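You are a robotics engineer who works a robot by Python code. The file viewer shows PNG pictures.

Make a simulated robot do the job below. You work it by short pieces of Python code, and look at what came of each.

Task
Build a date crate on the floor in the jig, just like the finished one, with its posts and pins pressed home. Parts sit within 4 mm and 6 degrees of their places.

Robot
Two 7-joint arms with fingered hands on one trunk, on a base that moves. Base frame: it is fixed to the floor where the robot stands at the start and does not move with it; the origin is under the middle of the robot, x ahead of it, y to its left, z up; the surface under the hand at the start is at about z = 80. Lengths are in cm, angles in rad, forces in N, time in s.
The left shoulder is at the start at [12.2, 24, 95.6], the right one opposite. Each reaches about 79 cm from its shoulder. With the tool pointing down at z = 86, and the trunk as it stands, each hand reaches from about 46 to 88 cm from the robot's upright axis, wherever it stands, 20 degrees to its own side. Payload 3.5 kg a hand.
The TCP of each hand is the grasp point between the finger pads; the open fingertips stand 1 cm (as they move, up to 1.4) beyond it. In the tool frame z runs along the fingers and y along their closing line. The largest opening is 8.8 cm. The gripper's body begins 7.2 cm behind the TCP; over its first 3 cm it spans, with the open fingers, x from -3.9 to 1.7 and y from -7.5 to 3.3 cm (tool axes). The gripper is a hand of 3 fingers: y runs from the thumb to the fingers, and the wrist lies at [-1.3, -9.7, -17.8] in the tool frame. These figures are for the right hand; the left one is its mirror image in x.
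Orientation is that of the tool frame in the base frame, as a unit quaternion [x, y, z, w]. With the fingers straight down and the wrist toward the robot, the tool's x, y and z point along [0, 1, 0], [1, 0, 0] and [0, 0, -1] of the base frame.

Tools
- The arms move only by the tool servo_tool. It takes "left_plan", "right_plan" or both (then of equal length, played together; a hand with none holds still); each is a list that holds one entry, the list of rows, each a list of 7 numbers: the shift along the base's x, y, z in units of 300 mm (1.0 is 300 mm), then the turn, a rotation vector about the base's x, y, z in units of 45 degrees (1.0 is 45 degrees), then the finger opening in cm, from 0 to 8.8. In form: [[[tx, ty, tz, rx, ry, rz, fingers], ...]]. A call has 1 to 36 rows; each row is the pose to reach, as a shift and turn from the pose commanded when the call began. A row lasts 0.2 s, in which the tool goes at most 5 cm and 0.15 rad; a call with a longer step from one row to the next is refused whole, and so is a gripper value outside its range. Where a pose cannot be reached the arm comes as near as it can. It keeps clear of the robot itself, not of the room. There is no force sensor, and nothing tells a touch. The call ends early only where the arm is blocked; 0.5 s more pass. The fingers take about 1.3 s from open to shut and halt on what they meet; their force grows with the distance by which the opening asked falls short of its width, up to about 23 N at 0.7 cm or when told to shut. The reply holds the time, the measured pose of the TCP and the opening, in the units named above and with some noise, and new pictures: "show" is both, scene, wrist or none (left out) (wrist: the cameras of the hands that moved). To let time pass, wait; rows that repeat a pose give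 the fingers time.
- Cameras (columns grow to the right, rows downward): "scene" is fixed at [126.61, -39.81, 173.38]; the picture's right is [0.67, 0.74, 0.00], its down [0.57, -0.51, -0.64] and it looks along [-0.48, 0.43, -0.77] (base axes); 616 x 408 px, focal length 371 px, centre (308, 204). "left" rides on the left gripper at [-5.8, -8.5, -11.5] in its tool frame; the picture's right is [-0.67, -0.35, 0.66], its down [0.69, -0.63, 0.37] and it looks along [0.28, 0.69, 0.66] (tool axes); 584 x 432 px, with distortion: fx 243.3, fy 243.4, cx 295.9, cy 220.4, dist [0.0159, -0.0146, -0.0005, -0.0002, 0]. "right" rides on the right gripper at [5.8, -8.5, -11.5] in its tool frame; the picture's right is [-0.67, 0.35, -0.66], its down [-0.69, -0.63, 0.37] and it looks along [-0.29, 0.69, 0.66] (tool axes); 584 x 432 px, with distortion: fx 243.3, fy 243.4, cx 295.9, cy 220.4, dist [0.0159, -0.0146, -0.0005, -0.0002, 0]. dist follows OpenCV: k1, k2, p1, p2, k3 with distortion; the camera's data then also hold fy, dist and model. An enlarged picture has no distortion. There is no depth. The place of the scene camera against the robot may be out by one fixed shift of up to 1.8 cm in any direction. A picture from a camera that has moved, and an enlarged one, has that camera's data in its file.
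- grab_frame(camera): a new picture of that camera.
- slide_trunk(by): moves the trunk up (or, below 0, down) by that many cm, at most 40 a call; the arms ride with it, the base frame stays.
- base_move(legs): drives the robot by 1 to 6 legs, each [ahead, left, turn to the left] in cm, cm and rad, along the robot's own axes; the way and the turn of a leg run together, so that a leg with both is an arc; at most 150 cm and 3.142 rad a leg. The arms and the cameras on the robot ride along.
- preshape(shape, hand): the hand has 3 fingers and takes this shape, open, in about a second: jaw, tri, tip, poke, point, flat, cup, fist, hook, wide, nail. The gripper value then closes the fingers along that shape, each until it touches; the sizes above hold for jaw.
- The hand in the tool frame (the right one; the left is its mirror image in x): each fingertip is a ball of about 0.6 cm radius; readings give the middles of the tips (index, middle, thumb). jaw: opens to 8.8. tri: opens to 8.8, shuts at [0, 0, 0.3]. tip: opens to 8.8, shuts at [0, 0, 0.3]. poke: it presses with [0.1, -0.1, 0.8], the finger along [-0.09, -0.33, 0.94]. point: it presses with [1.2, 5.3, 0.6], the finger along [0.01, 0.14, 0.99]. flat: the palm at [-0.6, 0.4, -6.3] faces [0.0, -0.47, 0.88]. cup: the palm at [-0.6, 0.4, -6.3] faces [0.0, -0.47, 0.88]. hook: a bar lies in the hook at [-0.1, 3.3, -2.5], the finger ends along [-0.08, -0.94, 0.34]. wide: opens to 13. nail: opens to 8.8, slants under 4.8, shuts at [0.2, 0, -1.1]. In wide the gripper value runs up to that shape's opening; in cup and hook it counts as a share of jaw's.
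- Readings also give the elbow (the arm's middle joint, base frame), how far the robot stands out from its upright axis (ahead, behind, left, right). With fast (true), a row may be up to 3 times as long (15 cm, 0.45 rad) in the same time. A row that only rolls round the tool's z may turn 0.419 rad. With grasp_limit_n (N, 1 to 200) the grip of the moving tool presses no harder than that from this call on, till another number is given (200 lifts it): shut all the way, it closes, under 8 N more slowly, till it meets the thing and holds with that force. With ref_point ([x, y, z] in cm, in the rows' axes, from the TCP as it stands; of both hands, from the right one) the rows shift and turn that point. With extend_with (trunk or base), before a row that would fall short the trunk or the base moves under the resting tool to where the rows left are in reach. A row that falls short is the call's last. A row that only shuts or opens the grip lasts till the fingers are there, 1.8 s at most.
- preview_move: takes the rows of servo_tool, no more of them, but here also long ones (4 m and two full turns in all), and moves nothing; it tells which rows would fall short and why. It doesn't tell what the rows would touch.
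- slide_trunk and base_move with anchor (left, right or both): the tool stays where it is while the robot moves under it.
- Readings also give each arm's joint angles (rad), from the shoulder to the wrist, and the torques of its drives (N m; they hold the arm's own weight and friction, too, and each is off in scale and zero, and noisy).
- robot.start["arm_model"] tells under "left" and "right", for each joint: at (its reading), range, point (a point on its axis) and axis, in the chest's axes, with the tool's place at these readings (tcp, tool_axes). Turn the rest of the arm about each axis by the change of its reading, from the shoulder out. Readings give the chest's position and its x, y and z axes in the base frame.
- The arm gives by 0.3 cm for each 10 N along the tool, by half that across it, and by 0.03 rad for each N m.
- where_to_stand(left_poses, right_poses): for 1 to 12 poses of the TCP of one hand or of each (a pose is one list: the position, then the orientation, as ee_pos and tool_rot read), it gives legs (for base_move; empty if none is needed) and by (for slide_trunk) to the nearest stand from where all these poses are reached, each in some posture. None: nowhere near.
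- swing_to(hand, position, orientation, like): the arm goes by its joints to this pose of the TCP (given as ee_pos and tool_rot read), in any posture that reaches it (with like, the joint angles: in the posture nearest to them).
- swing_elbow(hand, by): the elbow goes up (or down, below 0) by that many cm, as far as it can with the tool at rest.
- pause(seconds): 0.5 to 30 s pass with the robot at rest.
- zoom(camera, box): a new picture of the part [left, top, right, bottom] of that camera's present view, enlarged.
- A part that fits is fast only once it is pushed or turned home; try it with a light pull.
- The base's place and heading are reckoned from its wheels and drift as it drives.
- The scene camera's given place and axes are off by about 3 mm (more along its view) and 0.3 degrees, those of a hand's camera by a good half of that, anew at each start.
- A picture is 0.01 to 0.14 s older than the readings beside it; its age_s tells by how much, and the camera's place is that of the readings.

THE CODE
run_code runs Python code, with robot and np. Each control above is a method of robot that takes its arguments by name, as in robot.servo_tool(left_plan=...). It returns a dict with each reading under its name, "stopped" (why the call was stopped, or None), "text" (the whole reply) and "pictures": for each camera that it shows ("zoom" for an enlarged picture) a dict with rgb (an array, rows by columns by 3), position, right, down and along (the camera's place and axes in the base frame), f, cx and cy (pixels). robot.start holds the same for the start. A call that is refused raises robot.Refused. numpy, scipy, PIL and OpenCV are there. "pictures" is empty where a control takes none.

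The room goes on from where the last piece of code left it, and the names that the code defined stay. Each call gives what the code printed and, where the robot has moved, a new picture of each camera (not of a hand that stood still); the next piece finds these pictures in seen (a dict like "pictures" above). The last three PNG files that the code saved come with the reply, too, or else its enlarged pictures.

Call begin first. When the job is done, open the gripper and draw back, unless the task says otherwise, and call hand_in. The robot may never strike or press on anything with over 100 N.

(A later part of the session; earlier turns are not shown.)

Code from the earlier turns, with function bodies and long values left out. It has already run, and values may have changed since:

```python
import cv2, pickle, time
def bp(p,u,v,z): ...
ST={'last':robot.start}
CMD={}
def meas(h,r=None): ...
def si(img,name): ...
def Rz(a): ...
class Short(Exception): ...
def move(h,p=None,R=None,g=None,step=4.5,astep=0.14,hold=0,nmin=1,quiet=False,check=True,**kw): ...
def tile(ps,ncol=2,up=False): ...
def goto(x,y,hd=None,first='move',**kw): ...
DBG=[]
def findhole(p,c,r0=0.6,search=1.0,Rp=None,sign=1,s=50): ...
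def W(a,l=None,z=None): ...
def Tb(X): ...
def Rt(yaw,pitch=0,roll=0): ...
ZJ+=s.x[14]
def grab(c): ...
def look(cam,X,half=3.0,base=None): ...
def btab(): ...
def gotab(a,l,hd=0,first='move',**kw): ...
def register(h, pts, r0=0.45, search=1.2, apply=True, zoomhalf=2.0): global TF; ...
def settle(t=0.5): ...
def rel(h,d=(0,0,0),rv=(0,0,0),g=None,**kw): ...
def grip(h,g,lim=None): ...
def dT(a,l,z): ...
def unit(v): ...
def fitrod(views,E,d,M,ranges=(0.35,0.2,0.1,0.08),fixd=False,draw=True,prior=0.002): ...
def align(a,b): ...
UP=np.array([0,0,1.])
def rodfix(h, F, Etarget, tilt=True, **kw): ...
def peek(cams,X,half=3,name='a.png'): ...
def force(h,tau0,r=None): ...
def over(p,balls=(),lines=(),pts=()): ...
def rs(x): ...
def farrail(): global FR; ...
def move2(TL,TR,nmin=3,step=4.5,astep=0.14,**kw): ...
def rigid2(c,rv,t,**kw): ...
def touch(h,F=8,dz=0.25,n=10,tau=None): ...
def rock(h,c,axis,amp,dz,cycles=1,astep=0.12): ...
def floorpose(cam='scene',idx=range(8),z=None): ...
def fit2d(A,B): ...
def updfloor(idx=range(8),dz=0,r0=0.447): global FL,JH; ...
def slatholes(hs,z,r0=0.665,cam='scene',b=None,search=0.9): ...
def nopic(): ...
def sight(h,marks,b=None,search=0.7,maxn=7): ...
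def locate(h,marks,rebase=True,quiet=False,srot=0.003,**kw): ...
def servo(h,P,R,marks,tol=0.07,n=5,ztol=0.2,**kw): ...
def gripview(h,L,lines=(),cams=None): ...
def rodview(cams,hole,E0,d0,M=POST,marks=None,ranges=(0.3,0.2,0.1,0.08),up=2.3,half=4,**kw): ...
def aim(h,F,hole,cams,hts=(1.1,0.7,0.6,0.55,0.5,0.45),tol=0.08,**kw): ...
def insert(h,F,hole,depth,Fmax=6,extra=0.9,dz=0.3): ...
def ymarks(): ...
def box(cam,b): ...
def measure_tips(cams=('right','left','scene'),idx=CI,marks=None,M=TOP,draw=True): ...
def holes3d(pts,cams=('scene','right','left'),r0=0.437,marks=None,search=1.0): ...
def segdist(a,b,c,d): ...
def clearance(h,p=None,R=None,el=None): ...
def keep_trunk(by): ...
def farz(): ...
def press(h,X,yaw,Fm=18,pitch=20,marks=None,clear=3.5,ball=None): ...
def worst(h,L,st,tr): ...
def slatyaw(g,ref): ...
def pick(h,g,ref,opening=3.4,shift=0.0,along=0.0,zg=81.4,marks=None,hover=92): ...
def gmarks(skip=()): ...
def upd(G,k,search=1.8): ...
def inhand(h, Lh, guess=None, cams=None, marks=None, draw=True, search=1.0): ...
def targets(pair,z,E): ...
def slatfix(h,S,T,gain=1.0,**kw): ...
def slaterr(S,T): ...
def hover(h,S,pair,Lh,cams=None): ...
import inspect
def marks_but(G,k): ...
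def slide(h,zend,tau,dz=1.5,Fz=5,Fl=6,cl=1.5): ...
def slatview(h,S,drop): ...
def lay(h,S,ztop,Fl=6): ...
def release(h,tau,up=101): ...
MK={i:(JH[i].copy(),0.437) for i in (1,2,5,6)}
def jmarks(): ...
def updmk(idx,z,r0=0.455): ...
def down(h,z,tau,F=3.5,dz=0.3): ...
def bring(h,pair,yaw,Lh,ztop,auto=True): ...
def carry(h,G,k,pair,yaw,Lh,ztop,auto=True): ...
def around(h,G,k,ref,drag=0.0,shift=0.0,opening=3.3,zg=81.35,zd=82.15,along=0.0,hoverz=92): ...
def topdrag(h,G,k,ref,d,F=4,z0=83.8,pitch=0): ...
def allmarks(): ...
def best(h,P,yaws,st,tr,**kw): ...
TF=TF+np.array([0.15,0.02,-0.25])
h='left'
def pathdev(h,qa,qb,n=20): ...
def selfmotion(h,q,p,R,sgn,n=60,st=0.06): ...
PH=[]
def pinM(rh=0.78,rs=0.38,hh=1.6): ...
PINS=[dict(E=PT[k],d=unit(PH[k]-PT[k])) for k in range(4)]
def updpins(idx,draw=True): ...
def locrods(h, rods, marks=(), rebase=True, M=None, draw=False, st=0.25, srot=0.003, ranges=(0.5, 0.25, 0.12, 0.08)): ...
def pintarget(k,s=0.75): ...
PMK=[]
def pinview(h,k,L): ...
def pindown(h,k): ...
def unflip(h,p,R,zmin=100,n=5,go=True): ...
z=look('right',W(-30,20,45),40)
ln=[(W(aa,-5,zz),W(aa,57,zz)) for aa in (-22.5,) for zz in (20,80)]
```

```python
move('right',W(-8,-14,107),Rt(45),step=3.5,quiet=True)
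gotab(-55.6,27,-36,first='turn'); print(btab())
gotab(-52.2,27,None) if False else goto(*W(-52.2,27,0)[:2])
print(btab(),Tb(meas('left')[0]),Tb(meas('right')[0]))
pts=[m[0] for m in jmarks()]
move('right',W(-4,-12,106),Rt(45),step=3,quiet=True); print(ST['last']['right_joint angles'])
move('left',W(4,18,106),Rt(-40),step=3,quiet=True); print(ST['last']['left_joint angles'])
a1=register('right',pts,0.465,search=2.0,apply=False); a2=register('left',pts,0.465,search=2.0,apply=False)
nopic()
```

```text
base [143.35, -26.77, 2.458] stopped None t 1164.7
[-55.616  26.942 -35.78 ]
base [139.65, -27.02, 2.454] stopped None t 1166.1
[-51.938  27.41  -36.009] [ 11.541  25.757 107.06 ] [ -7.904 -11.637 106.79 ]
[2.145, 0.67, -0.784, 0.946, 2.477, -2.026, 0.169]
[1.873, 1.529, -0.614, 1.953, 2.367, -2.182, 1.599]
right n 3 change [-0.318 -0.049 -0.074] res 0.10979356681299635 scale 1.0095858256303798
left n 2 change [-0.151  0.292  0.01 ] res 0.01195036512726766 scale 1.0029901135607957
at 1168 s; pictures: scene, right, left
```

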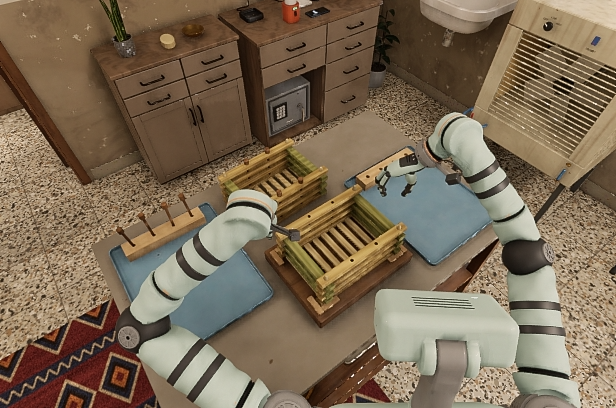

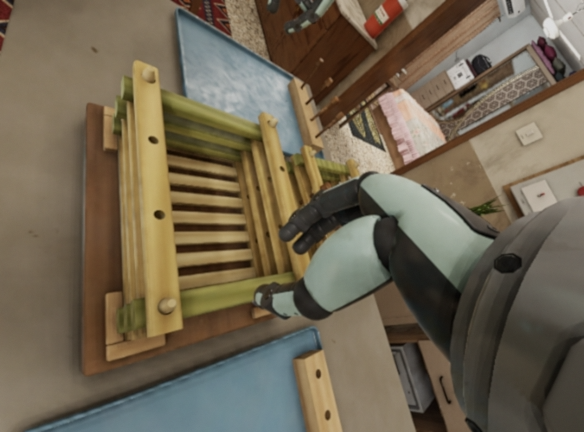

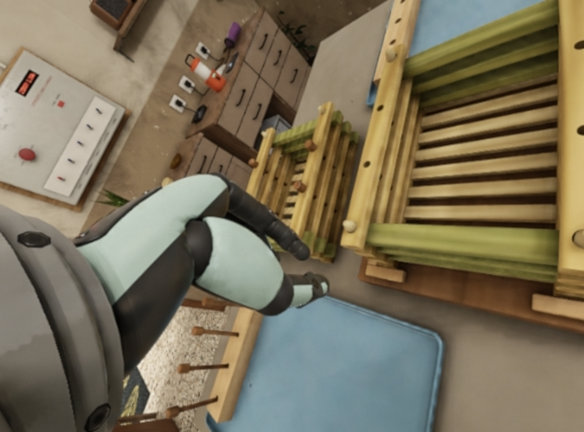

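```python
TF=TF+np.array([-0.15,0.0,0.0])
move(h,W(14,36,104),Rt(-10),g=3.0,step=3,quiet=True); print(ST['last']['left_joint angles'])
PINS[3]=dict(E=np.array([36.35,46.0,92.92]),d=unit(PH[3]-np.array([36.35,46.0,92.92])))
updpins(range(4)); nopic()
```

```text
[1.597, 2.068, -0.707, 1.831, 2.197, -1.813, 1.328]
0 {'E': array([37.667, 28.069, 92.968]), 'd': array([-0.055, -0.065, -0.996])} 0.007 [77, 77]
1 {'E': array([37.601, 33.277, 92.959]), 'd': array([-0.07 , -0.017, -0.997])} 0.014 [62, 77]
2 {'E': array([38.273, 40.398, 92.719]), 'd': array([-0.185, -0.172, -0.967])} 0.016 [8, 77]
3 {'E': array([36.265, 46.206, 92.9  ]), 'd': array([ 0.072, -0.08 , -0.994])} 0.01 [71, 76]
at 1170 s; pictures: scene, left, a.png
```

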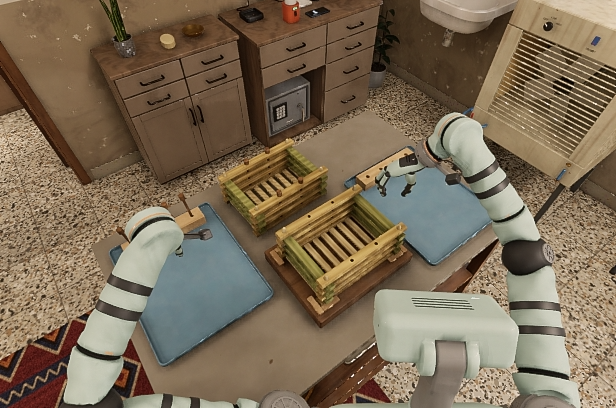

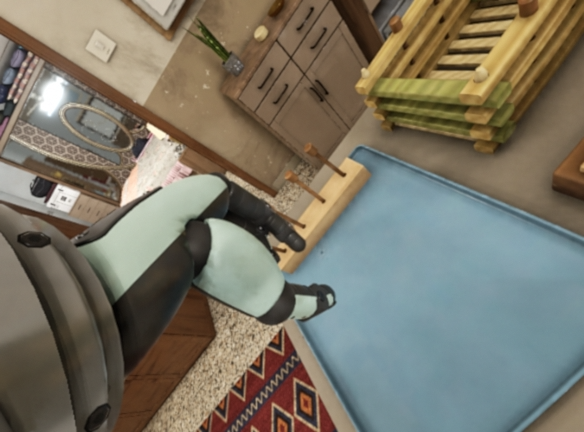

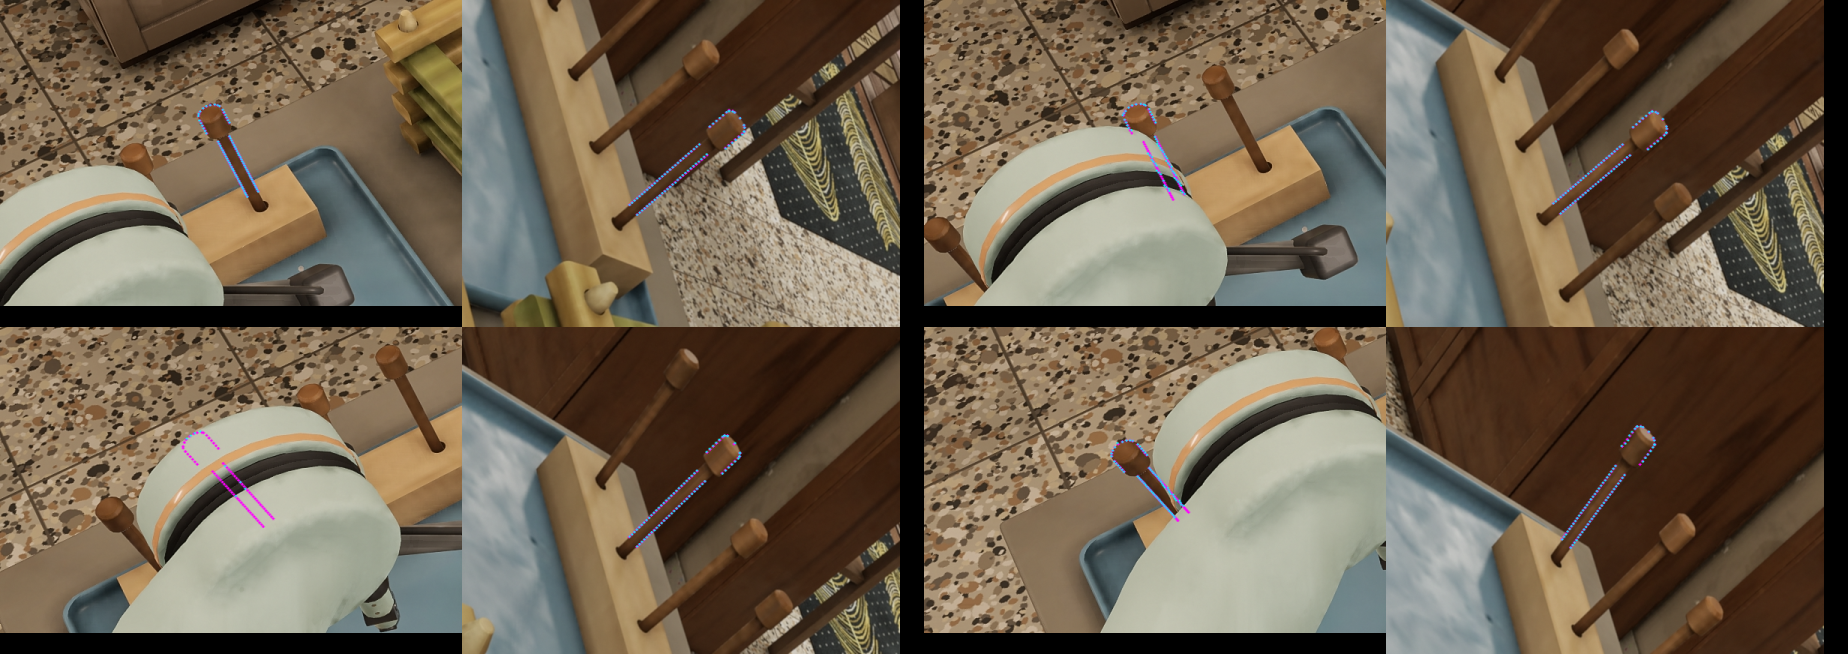

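```python
PINS[1]=dict(E=np.array([37.588,33.249,92.961]),d=unit([-0.044,0.005,-0.999])); PINS[2]=dict(E=np.array([37.675,39.806,92.964]),d=unit([-0.054,-0.038,-0.998]))
move(h,W(10,20,104),Rt(-25),step=3,quiet=True)
updpins(range(4),draw=False)
GP=np.array([0.02,0.0,0.68]); PADOFF=np.array([0.06,0.0,0.38]); RPyaw=8
def pinR(k): return align(-UP,Rz(TF[2]).apply(PINS[k]['d']))*Rt(RPyaw)
RP=pinR(3); T=pintarget(3,0.85)
move(h,W(24,40,102),Rt(RPyaw),step=3,astep=0.1,quiet=True); print(ST['last'][h+'_joint angles'])
move(h,T+[0,0,4],RP,step=2,astep=0.08,quiet=True); print(ST['last'][h+'_joint angles'],ST['last'][h+'_fingertips'],ST['last'][h+'_grip_width'],Tb(ST['last'][h+'_elbow']))
OFF=dT(0,0.2,0)
L=locrods(h,[p_ for p_ in PINS if p_],draw=True,ranges=(0.6,0.35,0.2,0.12,0.08)); nopic()
```

```text
0 {'E': array([37.673, 28.066, 92.963]), 'd': array([-0.056, -0.065, -0.996])} 0.006 [77, 73]
1 {'E': array([37.578, 33.252, 92.964]), 'd': array([-0.046,  0.005, -0.999])} 0.006 [77, 77]
2 {'E': array([37.689, 39.805, 92.952]), 'd': array([-0.053, -0.038, -0.998])} 0.01 [77, 77]
3 {'E': array([36.06 , 46.185, 93.13 ]), 'd': array([ 0.098, -0.075, -0.992])} 0.01 [77, 69]
[1.496, 1.831, -0.642, 1.47, 1.944, -1.951, 1.447]
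[1.452, 1.611, -0.611, 0.88, 1.649, -1.501, 0.874] [[0.04, 2.08, 0.25], [0.71, -0.31, -3.95], [0.03, -2.25, 0.33]] 2.94 [ -0.897  52.439 101.93 ]
left rods [77, 77, 76] holes 0 true [35.874 46.589 96.926] true-meas [-0.173  0.408  0.076] true-cmd [-0.206  0.436 -0.037] med 0.008
at 1177 s; pictures: scene, left, b.png
```

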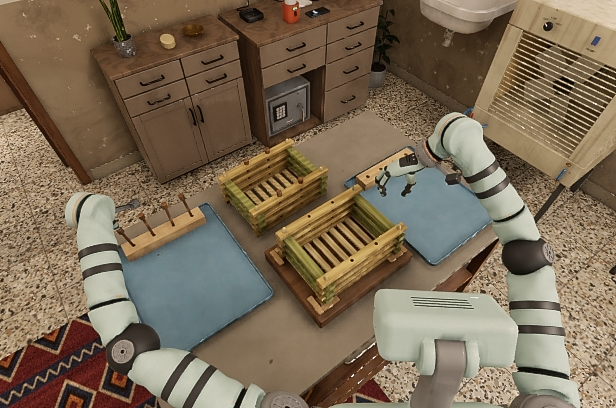

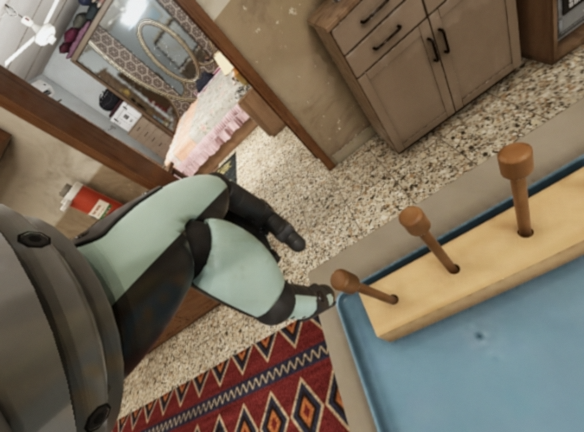

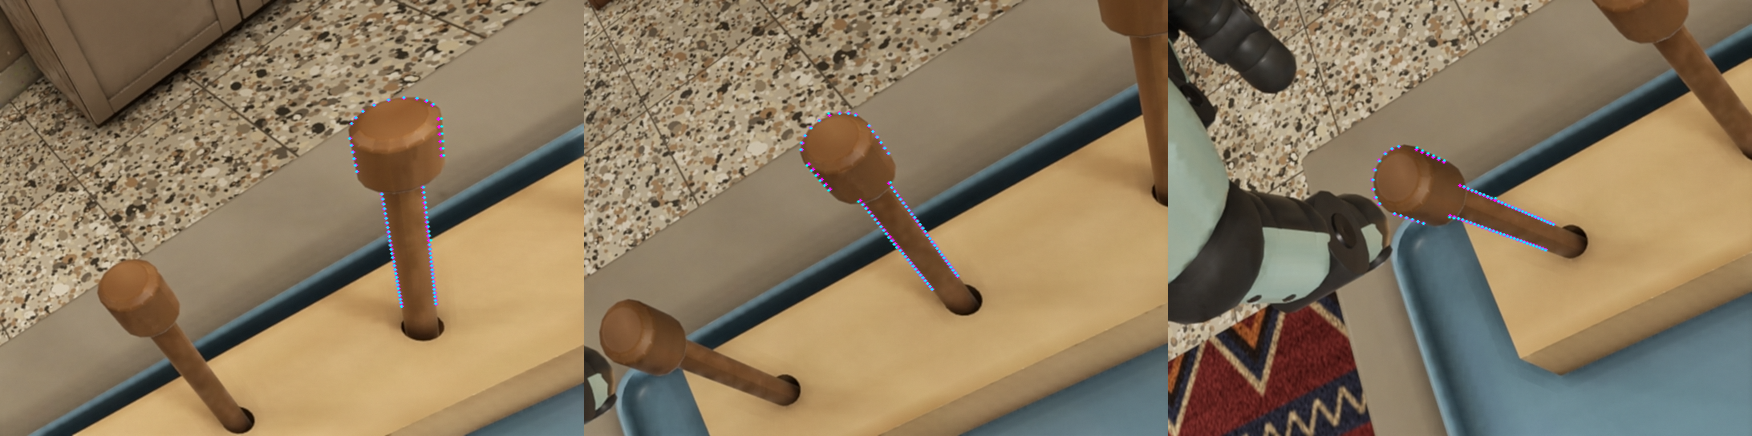

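```python
E3=np.array([36.263,46.203,92.91]); PINS[3]=dict(E=E3,d=unit([0.08,-0.077,-0.994])); RP=pinR(3)
OFF=dT(-0.17,0.41,0.05)
def pindown(h,k,s=0.85,tol=0.06):
    global OFF
    T=pintarget(k,s); rods=[p_ for p_ in PINS if p_]; up=-Rz(TF[2]).apply(PINS[k]['d'])
    def loc():
        global OFF
        c=CMD[h]['p'].copy(); L=locrods(h,rods,PMK)
        if np.linalg.norm(L['p']-c)>0.7: CMD[h]['p']=c; raise Short('odd fit')
        OFF=0.6*OFF+0.4*(L['p']-meas(h)[0]); return L
    move(h,T+up*2.6,RP,step=0.7,quiet=True); L=loc()
    move(h,T+up*1.7,RP,step=0.4,quiet=True); L=loc()
    if np.hypot(*(L['p']-T-up*1.7)[:2])>0.35: raise Short('off')
    move(h,T+up*0.15,RP,step=0.3,quiet=True)
    for i in range(6):
        L=loc(); lat,al,dz=L['R'].inv().apply(W(PINS[k]['E']+PINS[k]['d']*s)-L['p'])-GP; print('  x %.2f y %.2f z %.2f'%(lat,al,dz))
        if abs(lat)<tol and abs(al)<0.2 and abs(dz)<0.2: break
        if i<5: move(h,L['p']+L['R'].apply([lat*0.8,al*0.7*(abs(al)>0.1),dz*0.7*(abs(dz)>0.1)]),L['R'],quiet=True,nmin=2,check=False)
    return L
L=pindown(h,3); pinview(h,3,L)
```

```text
left rods [77, 77, 76] holes 0 true [36.061 46.375 95.296] true-meas [-0.072  0.279  0.006] true-cmd [-0.011  0.004 -0.031] med 0.005
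left rods [77, 77, 76] holes 0 true [36.319 46.2   94.553] true-meas [-0.055  0.301  0.123] true-cmd [ 0.176 -0.101  0.121] med 0.005
left rods [77, 77, 74] holes 0 true [36.277 46.289 92.964] true-meas [-0.029  0.424  0.114] true-cmd [0.01  0.108 0.073] med 0.004
  x -0.11 y -0.03 z 0.23
left rods [77, 77, 72] holes 0 true [36.241 45.94  92.642] true-meas [-0.151  0.16  -0.058] true-cmd [-0.06  -0.255 -0.17 ] med 0.005
  x 0.21 y 0.08 z -0.11
left rods [77, 77, 74] holes 0 true [36.351 46.123 92.739] true-meas [-0.037  0.293  0.059] true-cmd [0.139 0.012 0.032] med 0.004
  x 0.05 y -0.06 z -0.01
at 1182 s; pictures: scene, left, a.png
```

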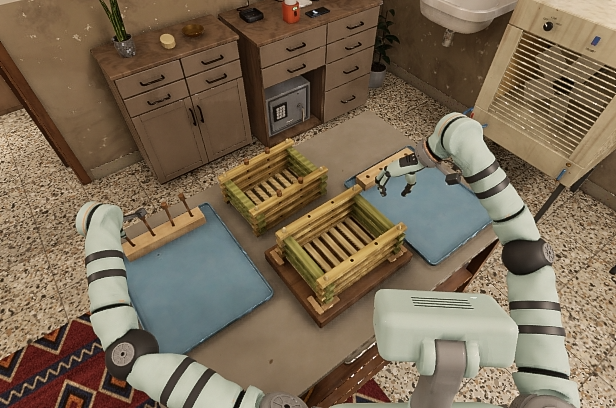

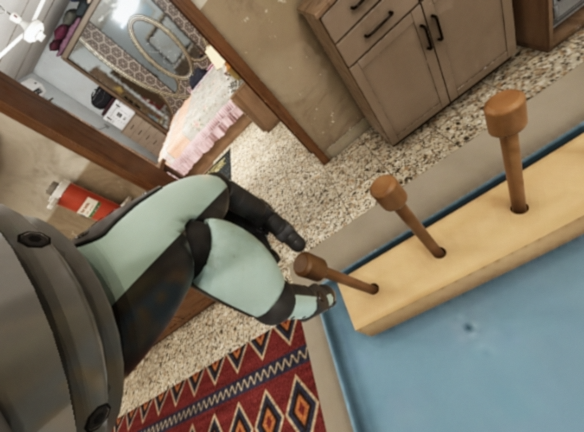

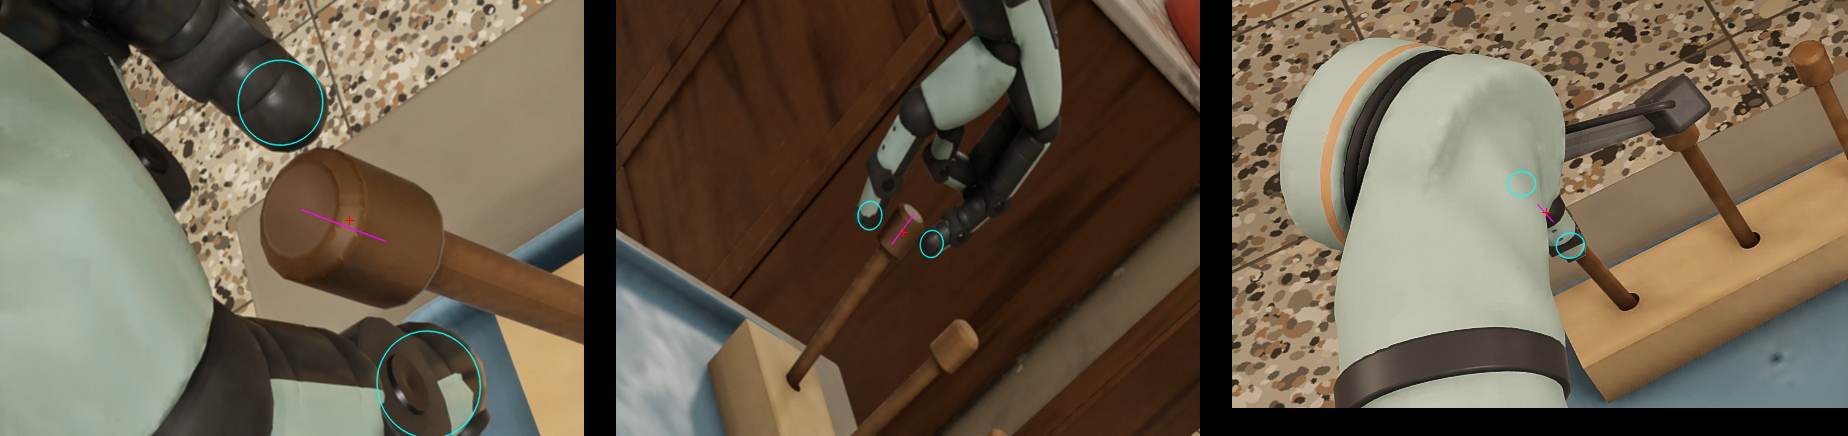

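```python
grip(h,2.1,4); grip(h,0,4); settle(0.7); print(ST['last'][h+'_grip_width'],ST['last'][h+'_fingertips'])
L=locrods(h,PINS[:3],rebase=False); pinview(h,3,L)
```

```text
left grip 2.26 [[0.02, 1.55, 0.34], [0.78, -0.35, -3.84], [-0.02, -1.71, 0.22]]
left grip 1.53 [[0.01, 1.25, 0.28], [0.74, -0.25, -4.36], [0.02, -1.11, 0.15]]
1.48 [[-0.11, 1.35, 0.33], [0.71, -0.35, -4.65], [0.02, -1.11, 0.15]]
left rods [77, 77] holes 0 true [36.35  46.171 92.78 ] true-meas [-0.017  0.312  0.06 ] true-cmd [-0.002  0.048  0.04 ] med 0.004
at 1186 s; pictures: scene, left, a.png
```

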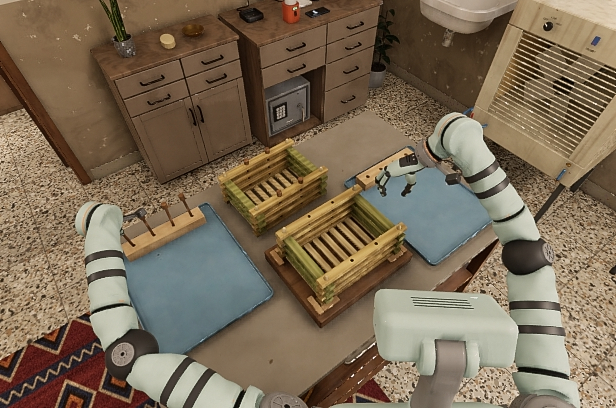

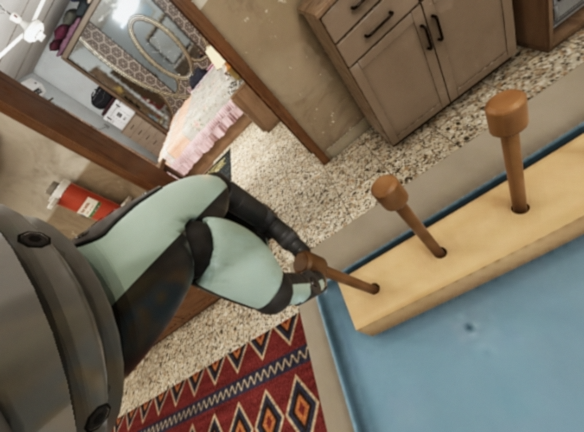

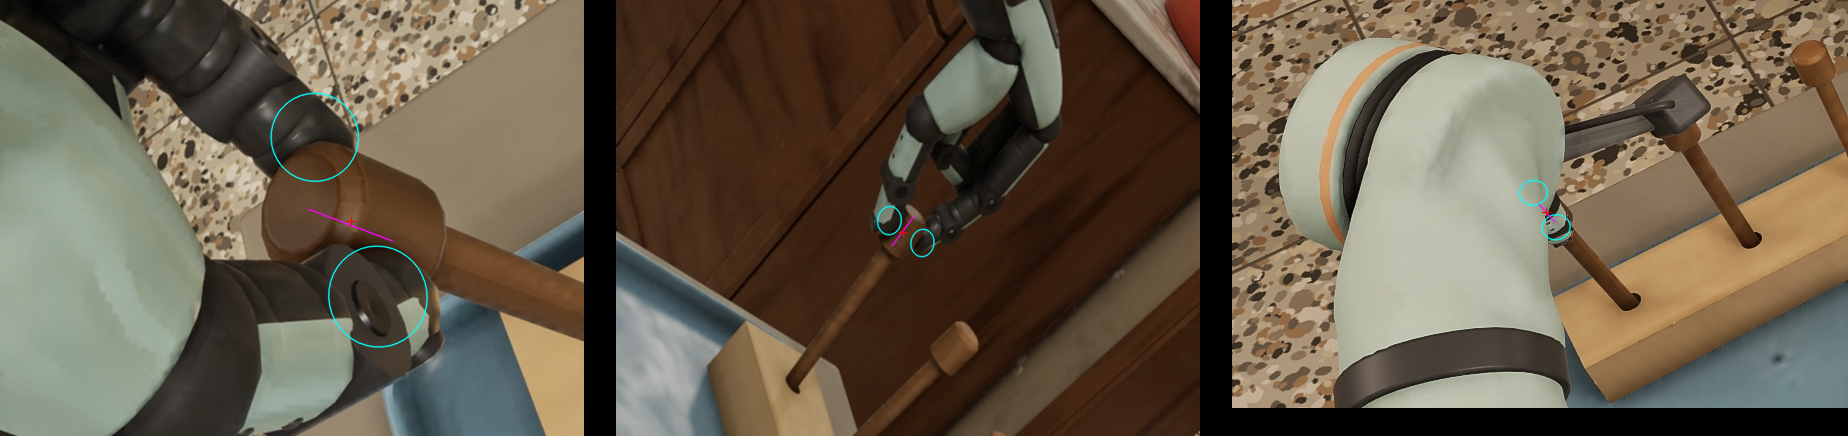

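```python
def pinout(h,k):
    up=-Rz(TF[2]).apply(PINS[k]['d'])
    rel(h,up*1.5,step=0.4,quiet=True); rel(h,up*3.3,step=0.7,quiet=True); w=ST['last'][h+'_grip_width']; print('width',w)
    if w<1.1: raise Short('pin lost')
    PINS[k]=None
    move(h,W(27,min(Tb(CMD[h]['p'])[1],40),101),Rt(0),step=1.5,astep=0.04,quiet=True); print(ST['last'][h+'_grip_width'],ST['last'][h+'_joint angles'])
pinout(h,3)
p,R=meas(h); Lr=locate('right',allmarks(),rebase=False,quiet=True)
V=[look(h,p-[0,0,6],7),look(h,p-[0,0,12],2),Lr['corr'](look('right',p-[0,0,6],7))]
si(tile(V,3),'a.png'); nopic()
```

```text
width 1.43
1.43 [1.449, 1.759, -0.581, 1.33, 1.894, -1.836, 1.178]
at 1191 s; pictures: scene, left, a.png
```

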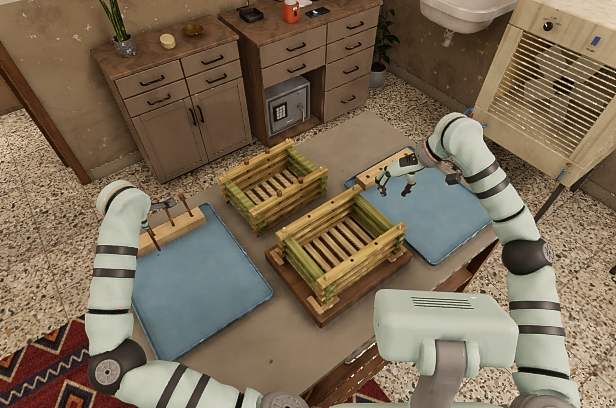

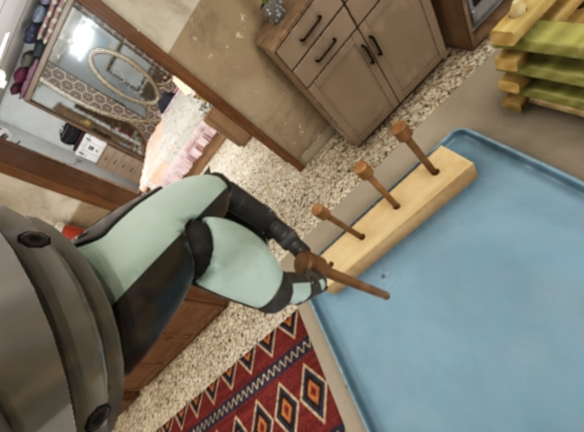

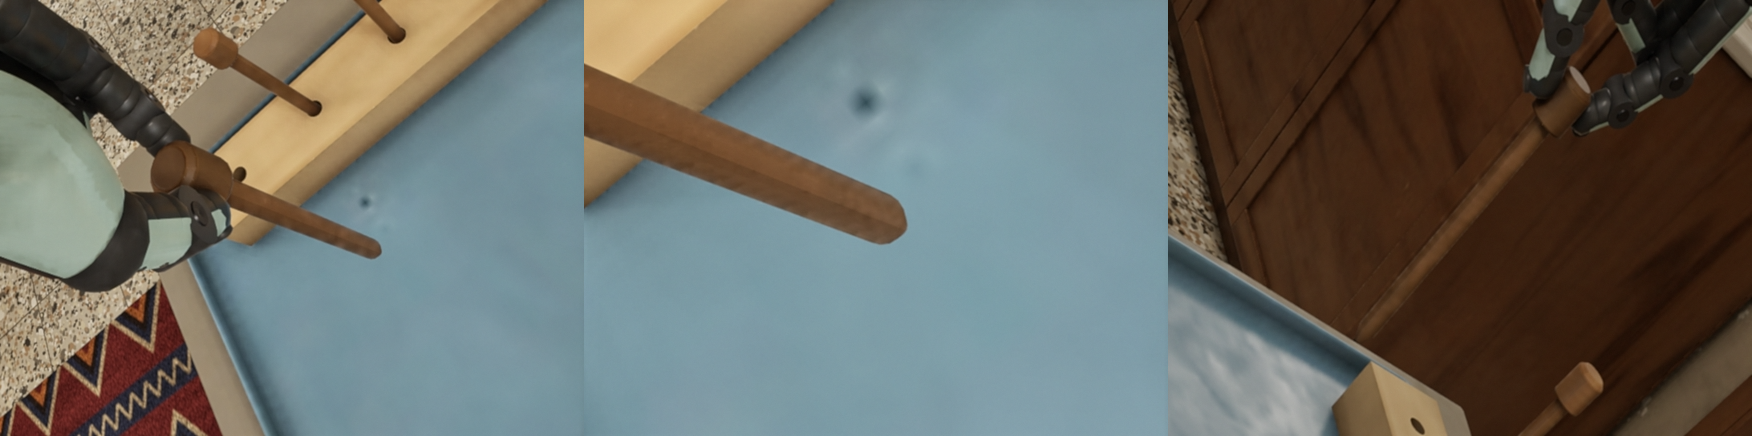

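```python
exec(inspect.getsource(locate).replace("len(obs)<2","len(obs)<1"))
TIPM={'cyl':[(0.5,8.5,0.385)],'end':[(0,0.27),(0.3,0.385),(0.8,0.385)]}
ZTOP=ZJ+9.6
def pinfit(h,hole,E0,d0,cams=('left','right'),ranges=(0.3,0.2,0.1,0.08),draw=True):
    V=[]
    for c in cams:
        z=look(c,E0+d0*3.6,5.5)
        if c!='scene':
            L=locate(c,allmarks()+PMK,rebase=False,quiet=True,maxn=5)
            if L: z=L['corr'](z)
        V.append(z)
    F=fitrod(V,E0,d0,TIPM,ranges=ranges); print('tip-hole',Tb(F['E'])-Tb(hole),'axis',Rz(-TF[2]).apply(F['d']),round(F['med'],3),F['n'],'w',ST['last'][h+'_grip_width'])
    if draw: si(tile([over(dict(v,rgb=m),[],[],[hole]) for v,m in zip(V,F['ims'])],3),'a.png')
    return F
move(h,W(16,24,110),Rt(-20),step=2.5,astep=0.06,quiet=True); print(ST['last'][h+'_joint angles'],ST['last'][h+'_grip_width'])
move('right',W(-3,-15,103),Rt(28),step=3,quiet=True)
updmk((1,2,5,6),ZTOP)
hole=W(MK[5][0])
move(h,hole+[0,0,15],Rt(-40),step=2.5,astep=0.06,quiet=True); print(ST['last'][h+'_joint angles'],ST['last'][h+'_grip_width'])
L=locate(h,allmarks())
E0=L['p']+L['R'].apply([0,0,12.3])
F=pinfit(h,hole,E0,UP,ranges=(0.7,0.4,0.2,0.1,0.08)); print('tool',L['R'].inv().apply(F['E']-L['p'])); nopic()
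```

```text
[1.941, 1.492, -0.672, 1.524, 2.218, -2.374, 1.571] 1.43
mark 1 [ 0.083 -0.015] 0.465
mark 2 [ 0.008 -0.016] 0.467
mark 5 [-0.022  0.017] 0.465
mark 6 [-0.073  0.015] 0.466
[2.084, 1.004, -0.728, 1.389, 2.086, -2.302, 1.532] 1.43
left n 5 true [  8.526   4.212 109.918] true-meas [-0.126  0.223 -0.032] true-cmd [-0.04   0.01  -0.067] rot [-0.003 -0.     0.001] rot-cmd [-0.003 -0.     0.006] res 0.008
tip-hole [-0.139 -0.063  2.587] axis [ 0.008 -0.004  1.   ] 0.012 [89, 89] w 1.43
tool [-0.094 -0.057 12.347]
at 1197 s; pictures: scene, right, left, a.png
```

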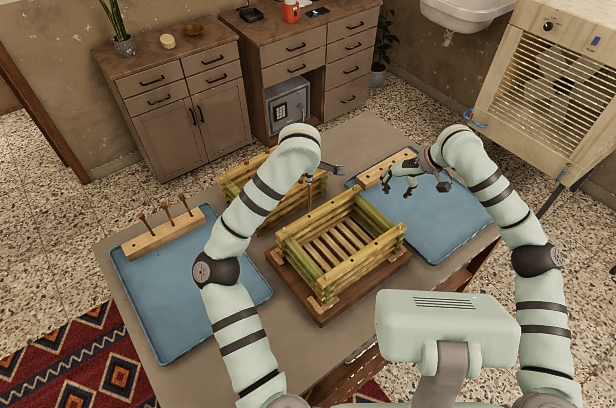

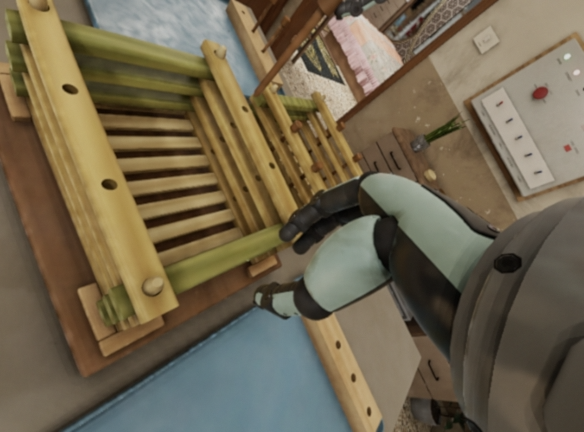

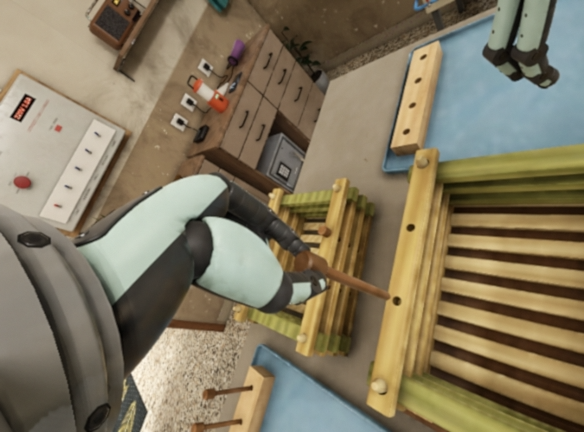

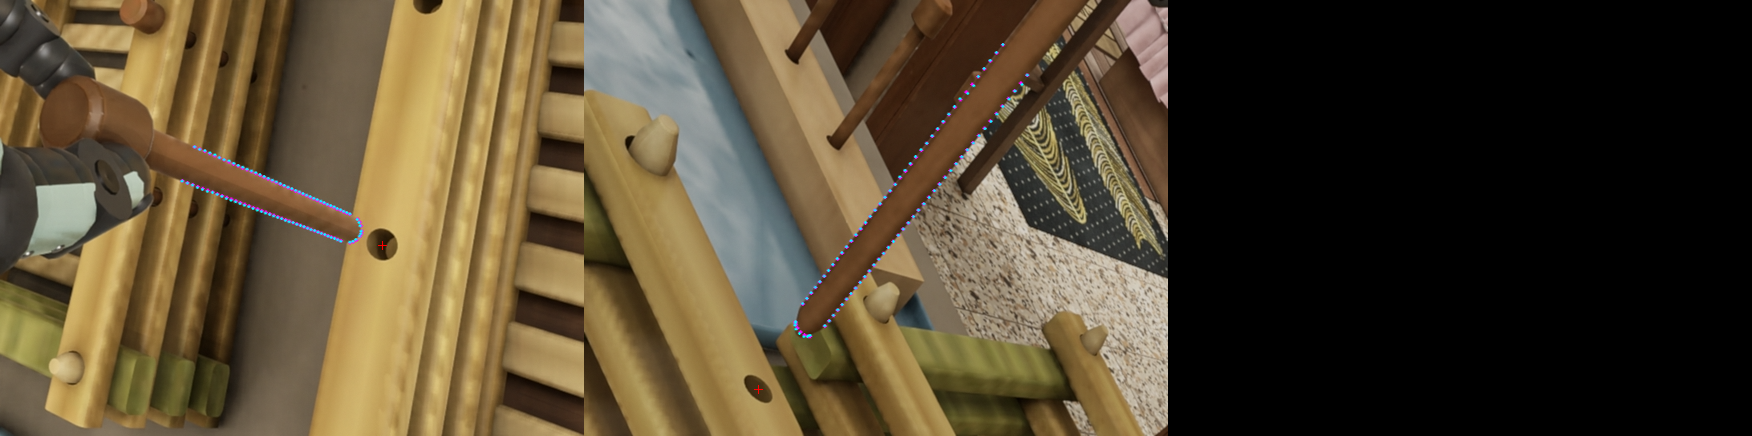

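```python
def pinaim(h,F,hole,cams=('left','right'),hts=(1.2,0.7,0.6,0.55,0.5,0.45,0.45),tol=0.07):
    for k,ht in enumerate(hts):
        tilt=np.hypot(*F['d'][:2])>0.022
        e=hole-F['E']; T=F['E']+e*(1 if k==0 else 0.75); T[2]=hole[2]+ht
        rodfix(h,F,T,tilt=tilt,step=0.4,astep=0.03,quiet=True,nmin=2)
        F=pinfit(h,hole,T,UP if tilt else F['d'],cams)
        if F['med']>0.04: raise Short('bad fit')
        if np.hypot(*(F['E']-hole)[:2])<tol and F['E'][2]-hole[2]<0.9: break
    return F
F=pinaim(h,F,hole)
if np.hypot(*(F['E']-hole)[:2])<0.1:
    e=hole-F['E']; z_in=CMD[h]['p'][2]+e[2]
    rel(h,(e[0]*0.5,e[1]*0.5,e[2]-0.6),step=0.2,quiet=True,check=False); print(ST['last'][h+'_grip_width'])
    peek(('left','right','scene'),hole+[0,0,1],3,'b.png')
nopic()
```

```text
tip-hole [-0.098 -0.032  1.154] axis [ 0.012 -0.002  1.   ] 0.008 [89, 89] w 1.43
tip-hole [-0.056 -0.025  0.753] axis [ 0.01  -0.002  1.   ] 0.008 [89, 89] w 1.37
1.4
at 1200 s; pictures: scene, left, a.png, b.png
```

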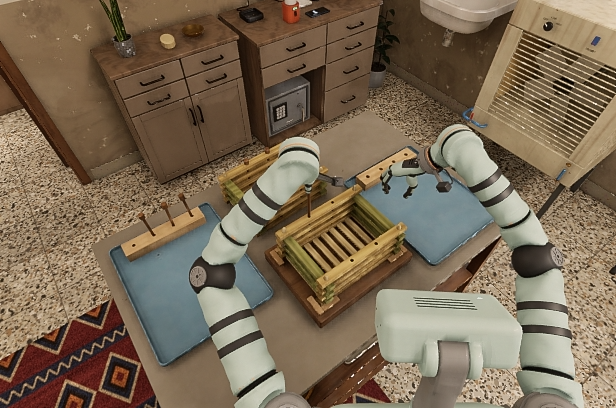

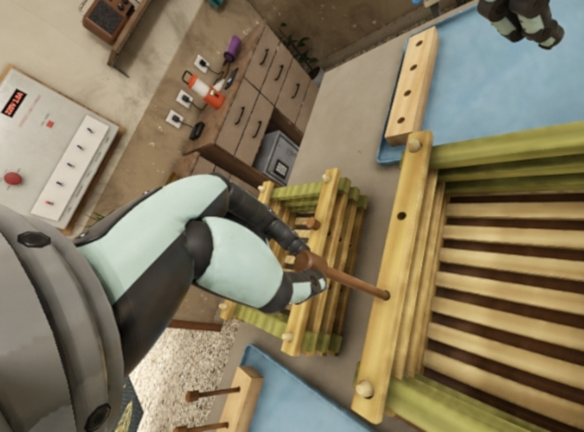

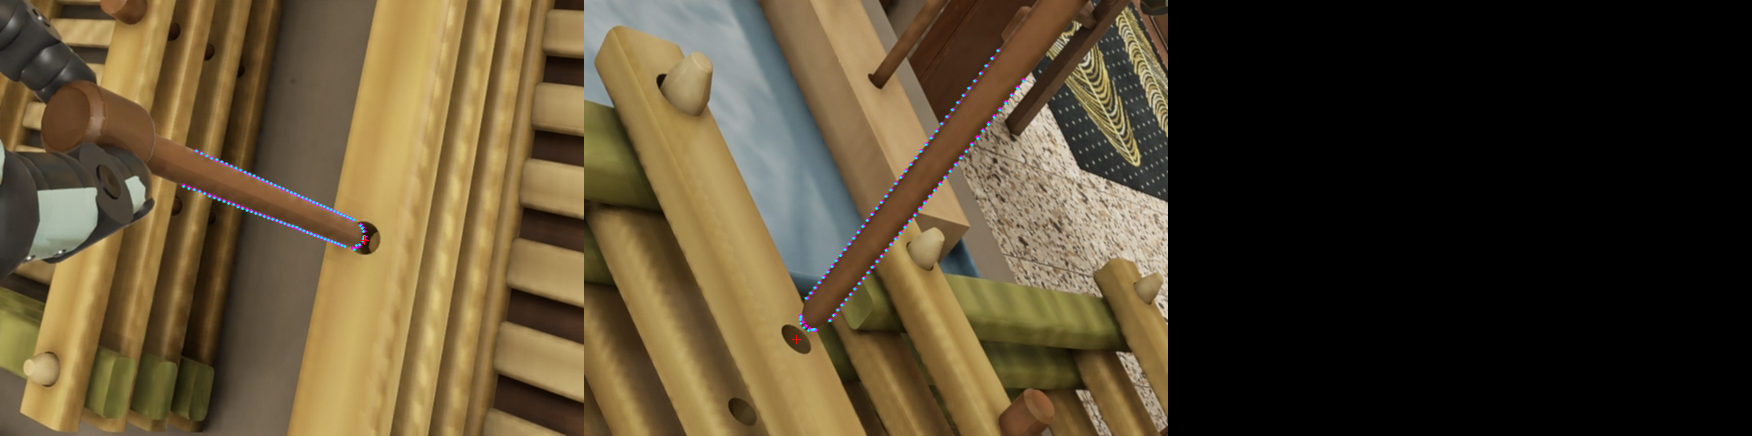

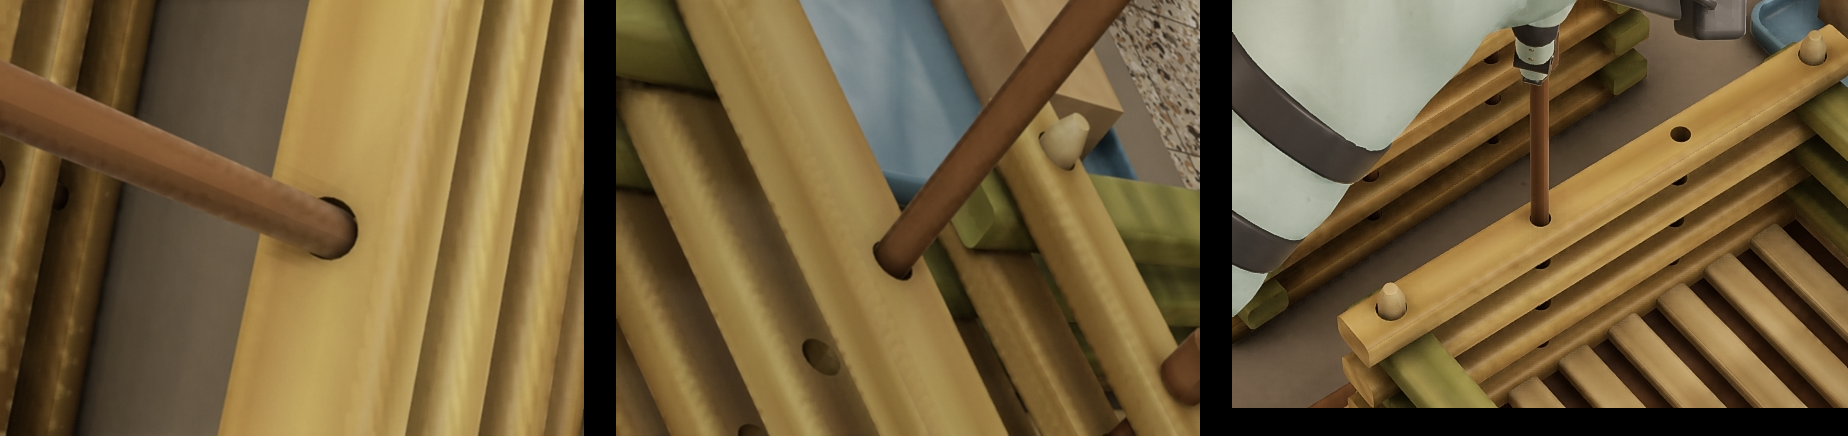

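```python
def headpic(h):
    return robot.zoom(camera=h,box=[270,232,350,292])['pictures']['zoom']['rgb']
def headshift(a,b):
    # patch on the head's top face and rim
    H,Wd=a.shape[:2]; x0,x1,y0,y1=[int(v) for v in ((299-270)/80*Wd,(317-270)/80*Wd,(256-232)/60*H,(268-232)/60*H)]
    g=lambda i:cv2.GaussianBlur(i,(0,0),2).astype(np.float32)
    m=cv2.matchTemplate(g(b),g(a)[y0:y1,x0:x1],cv2.TM_CCOEFF_NORMED); _,q,_,xy=cv2.minMaxLoc(m)
    return np.array([xy[0]-x0,xy[1]-y0])*80/Wd/16.0,q   # about cm
def pinfeed(h,z_in,depths=(2.8,3.6,6.0,6.8,9.2,9.9)):
    a=headpic(h); tau=np.array(ST['last'][h+'_joint torques']); ims=[a]
    for d in depths:
        dz=z_in-d-CMD[h]['p'][2]
        rel(h,(0,0,dz),step=0.2 if dz>-1 else 0.45,quiet=True,check=False); b=headpic(h); s,q=headshift(a,b); ims.append(b); w=ST['last'][h+'_grip_width']
        print('depth %.1f'%d,'slip',s.round(2),round(q,2),'w',w,force(h,tau))
        if np.hypot(*s)>0.17 or w<1.15: si(tile([cv2.resize(i,None,fx=.5,fy=.5) for i in ims],6),'b.png'); return False
    si(tile([cv2.resize(i,None,fx=.5,fy=.5) for i in ims],6),'b.png'); return True
ok=pinfeed(h,z_in); print(ok)
peek(('left','right','scene'),hole-[0,0,3],7,'a.png'); nopic()
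```

```text
depth 2.8 slip [0. 0.] 1.0 w 1.4 [-0.374  1.701 -0.246]
depth 3.6 slip [0. 0.] 1.0 w 1.4 [ 0.21  -0.809  0.146]
depth 6.0 slip [0. 0.] 1.0 w 1.4 [-0.258  0.959 -0.068]
depth 6.8 slip [0. 0.] 0.99 w 1.4 [-0.704  1.014  0.554]
depth 9.2 slip [-0.01  0.  ] 0.99 w 1.4 [-0.243  0.326 -0.417]
depth 9.9 slip [0. 0.] 0.99 w 1.41 [ 0.91  -2.556  0.292]
True
at 1208 s; pictures: scene, left, b.png, a.png
```

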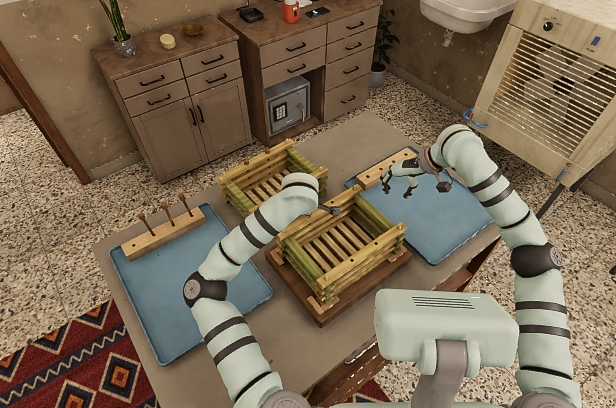

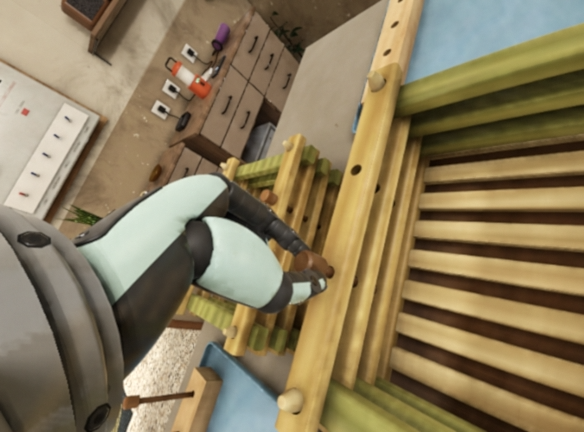

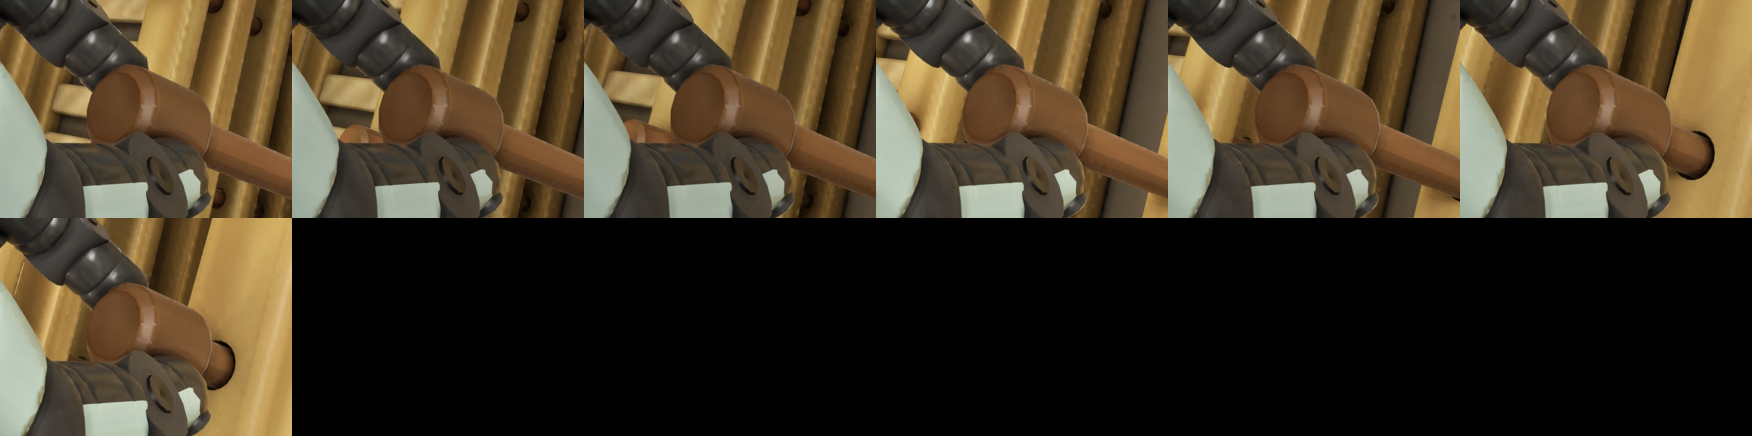

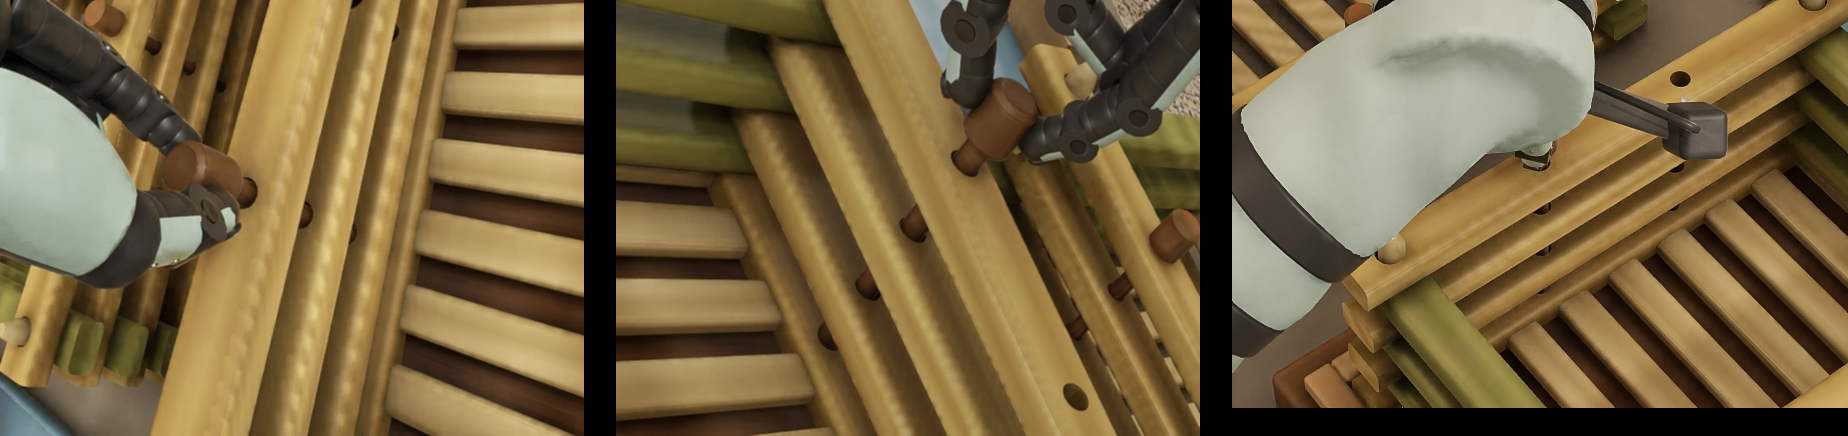

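```python
def pinrelease(h):
    grip(h,3.0); rel(h,(0,0,2.5),step=0.7,quiet=True); rel(h,(0,0,5),step=2,quiet=True)
pinfeed(h,z_in,depths=(10.25,10.55,10.8))
pinrelease(h); MK.pop(5); PINHOLE={5:Tb(hole)}
im=peek(('left','right'),hole,3)
move(h,W(10,20,105),Rt(-25),step=3,quiet=True)
move('right',W(-4,-12,106),Rt(45),step=3,quiet=True)
updmk((1,2,6),ZTOP)
b=grab('scene'); Xw=W(PH[3]); f=findhole(look('scene',Xw,2,b),Xw,0.5,0.7); print(Tb(f['X']),f['r'],f['q']); DBG.clear()
updpins(range(3),draw=False)
im+=peek(('scene',),hole,3); si(tile(im,3),'a.png'); nopic()
```

```text
depth 10.2 slip [-0.16 -0.09] 0.98 w 1.46 [-1.312  2.495  2.405]
left grip 3.03 [[0.01, 2.02, 0.27], [0.75, -0.26, -3.95], [-0.01, -2.07, 0.23]]
mark 1 [ 0.091 -0.011] 0.466
mark 2 [ 0.014 -0.015] 0.467
mark 6 [-0.023  0.012] 0.468
[37.159 45.348 83.3  ] 0.4918374761566961 1.0
0 {'E': array([37.668, 28.065, 93.004]), 'd': array([-0.049, -0.064, -0.997])} 0.005 [77, 75]
1 {'E': array([37.579, 33.244, 93.012]), 'd': array([-0.041,  0.006, -0.999])} 0.006 [77, 76]
2 {'E': array([37.669, 39.801, 93.022]), 'd': array([-0.047, -0.036, -0.998])} 0.012 [77, 77]
at 1215 s; pictures: scene, right, left, b.png, a.png
```

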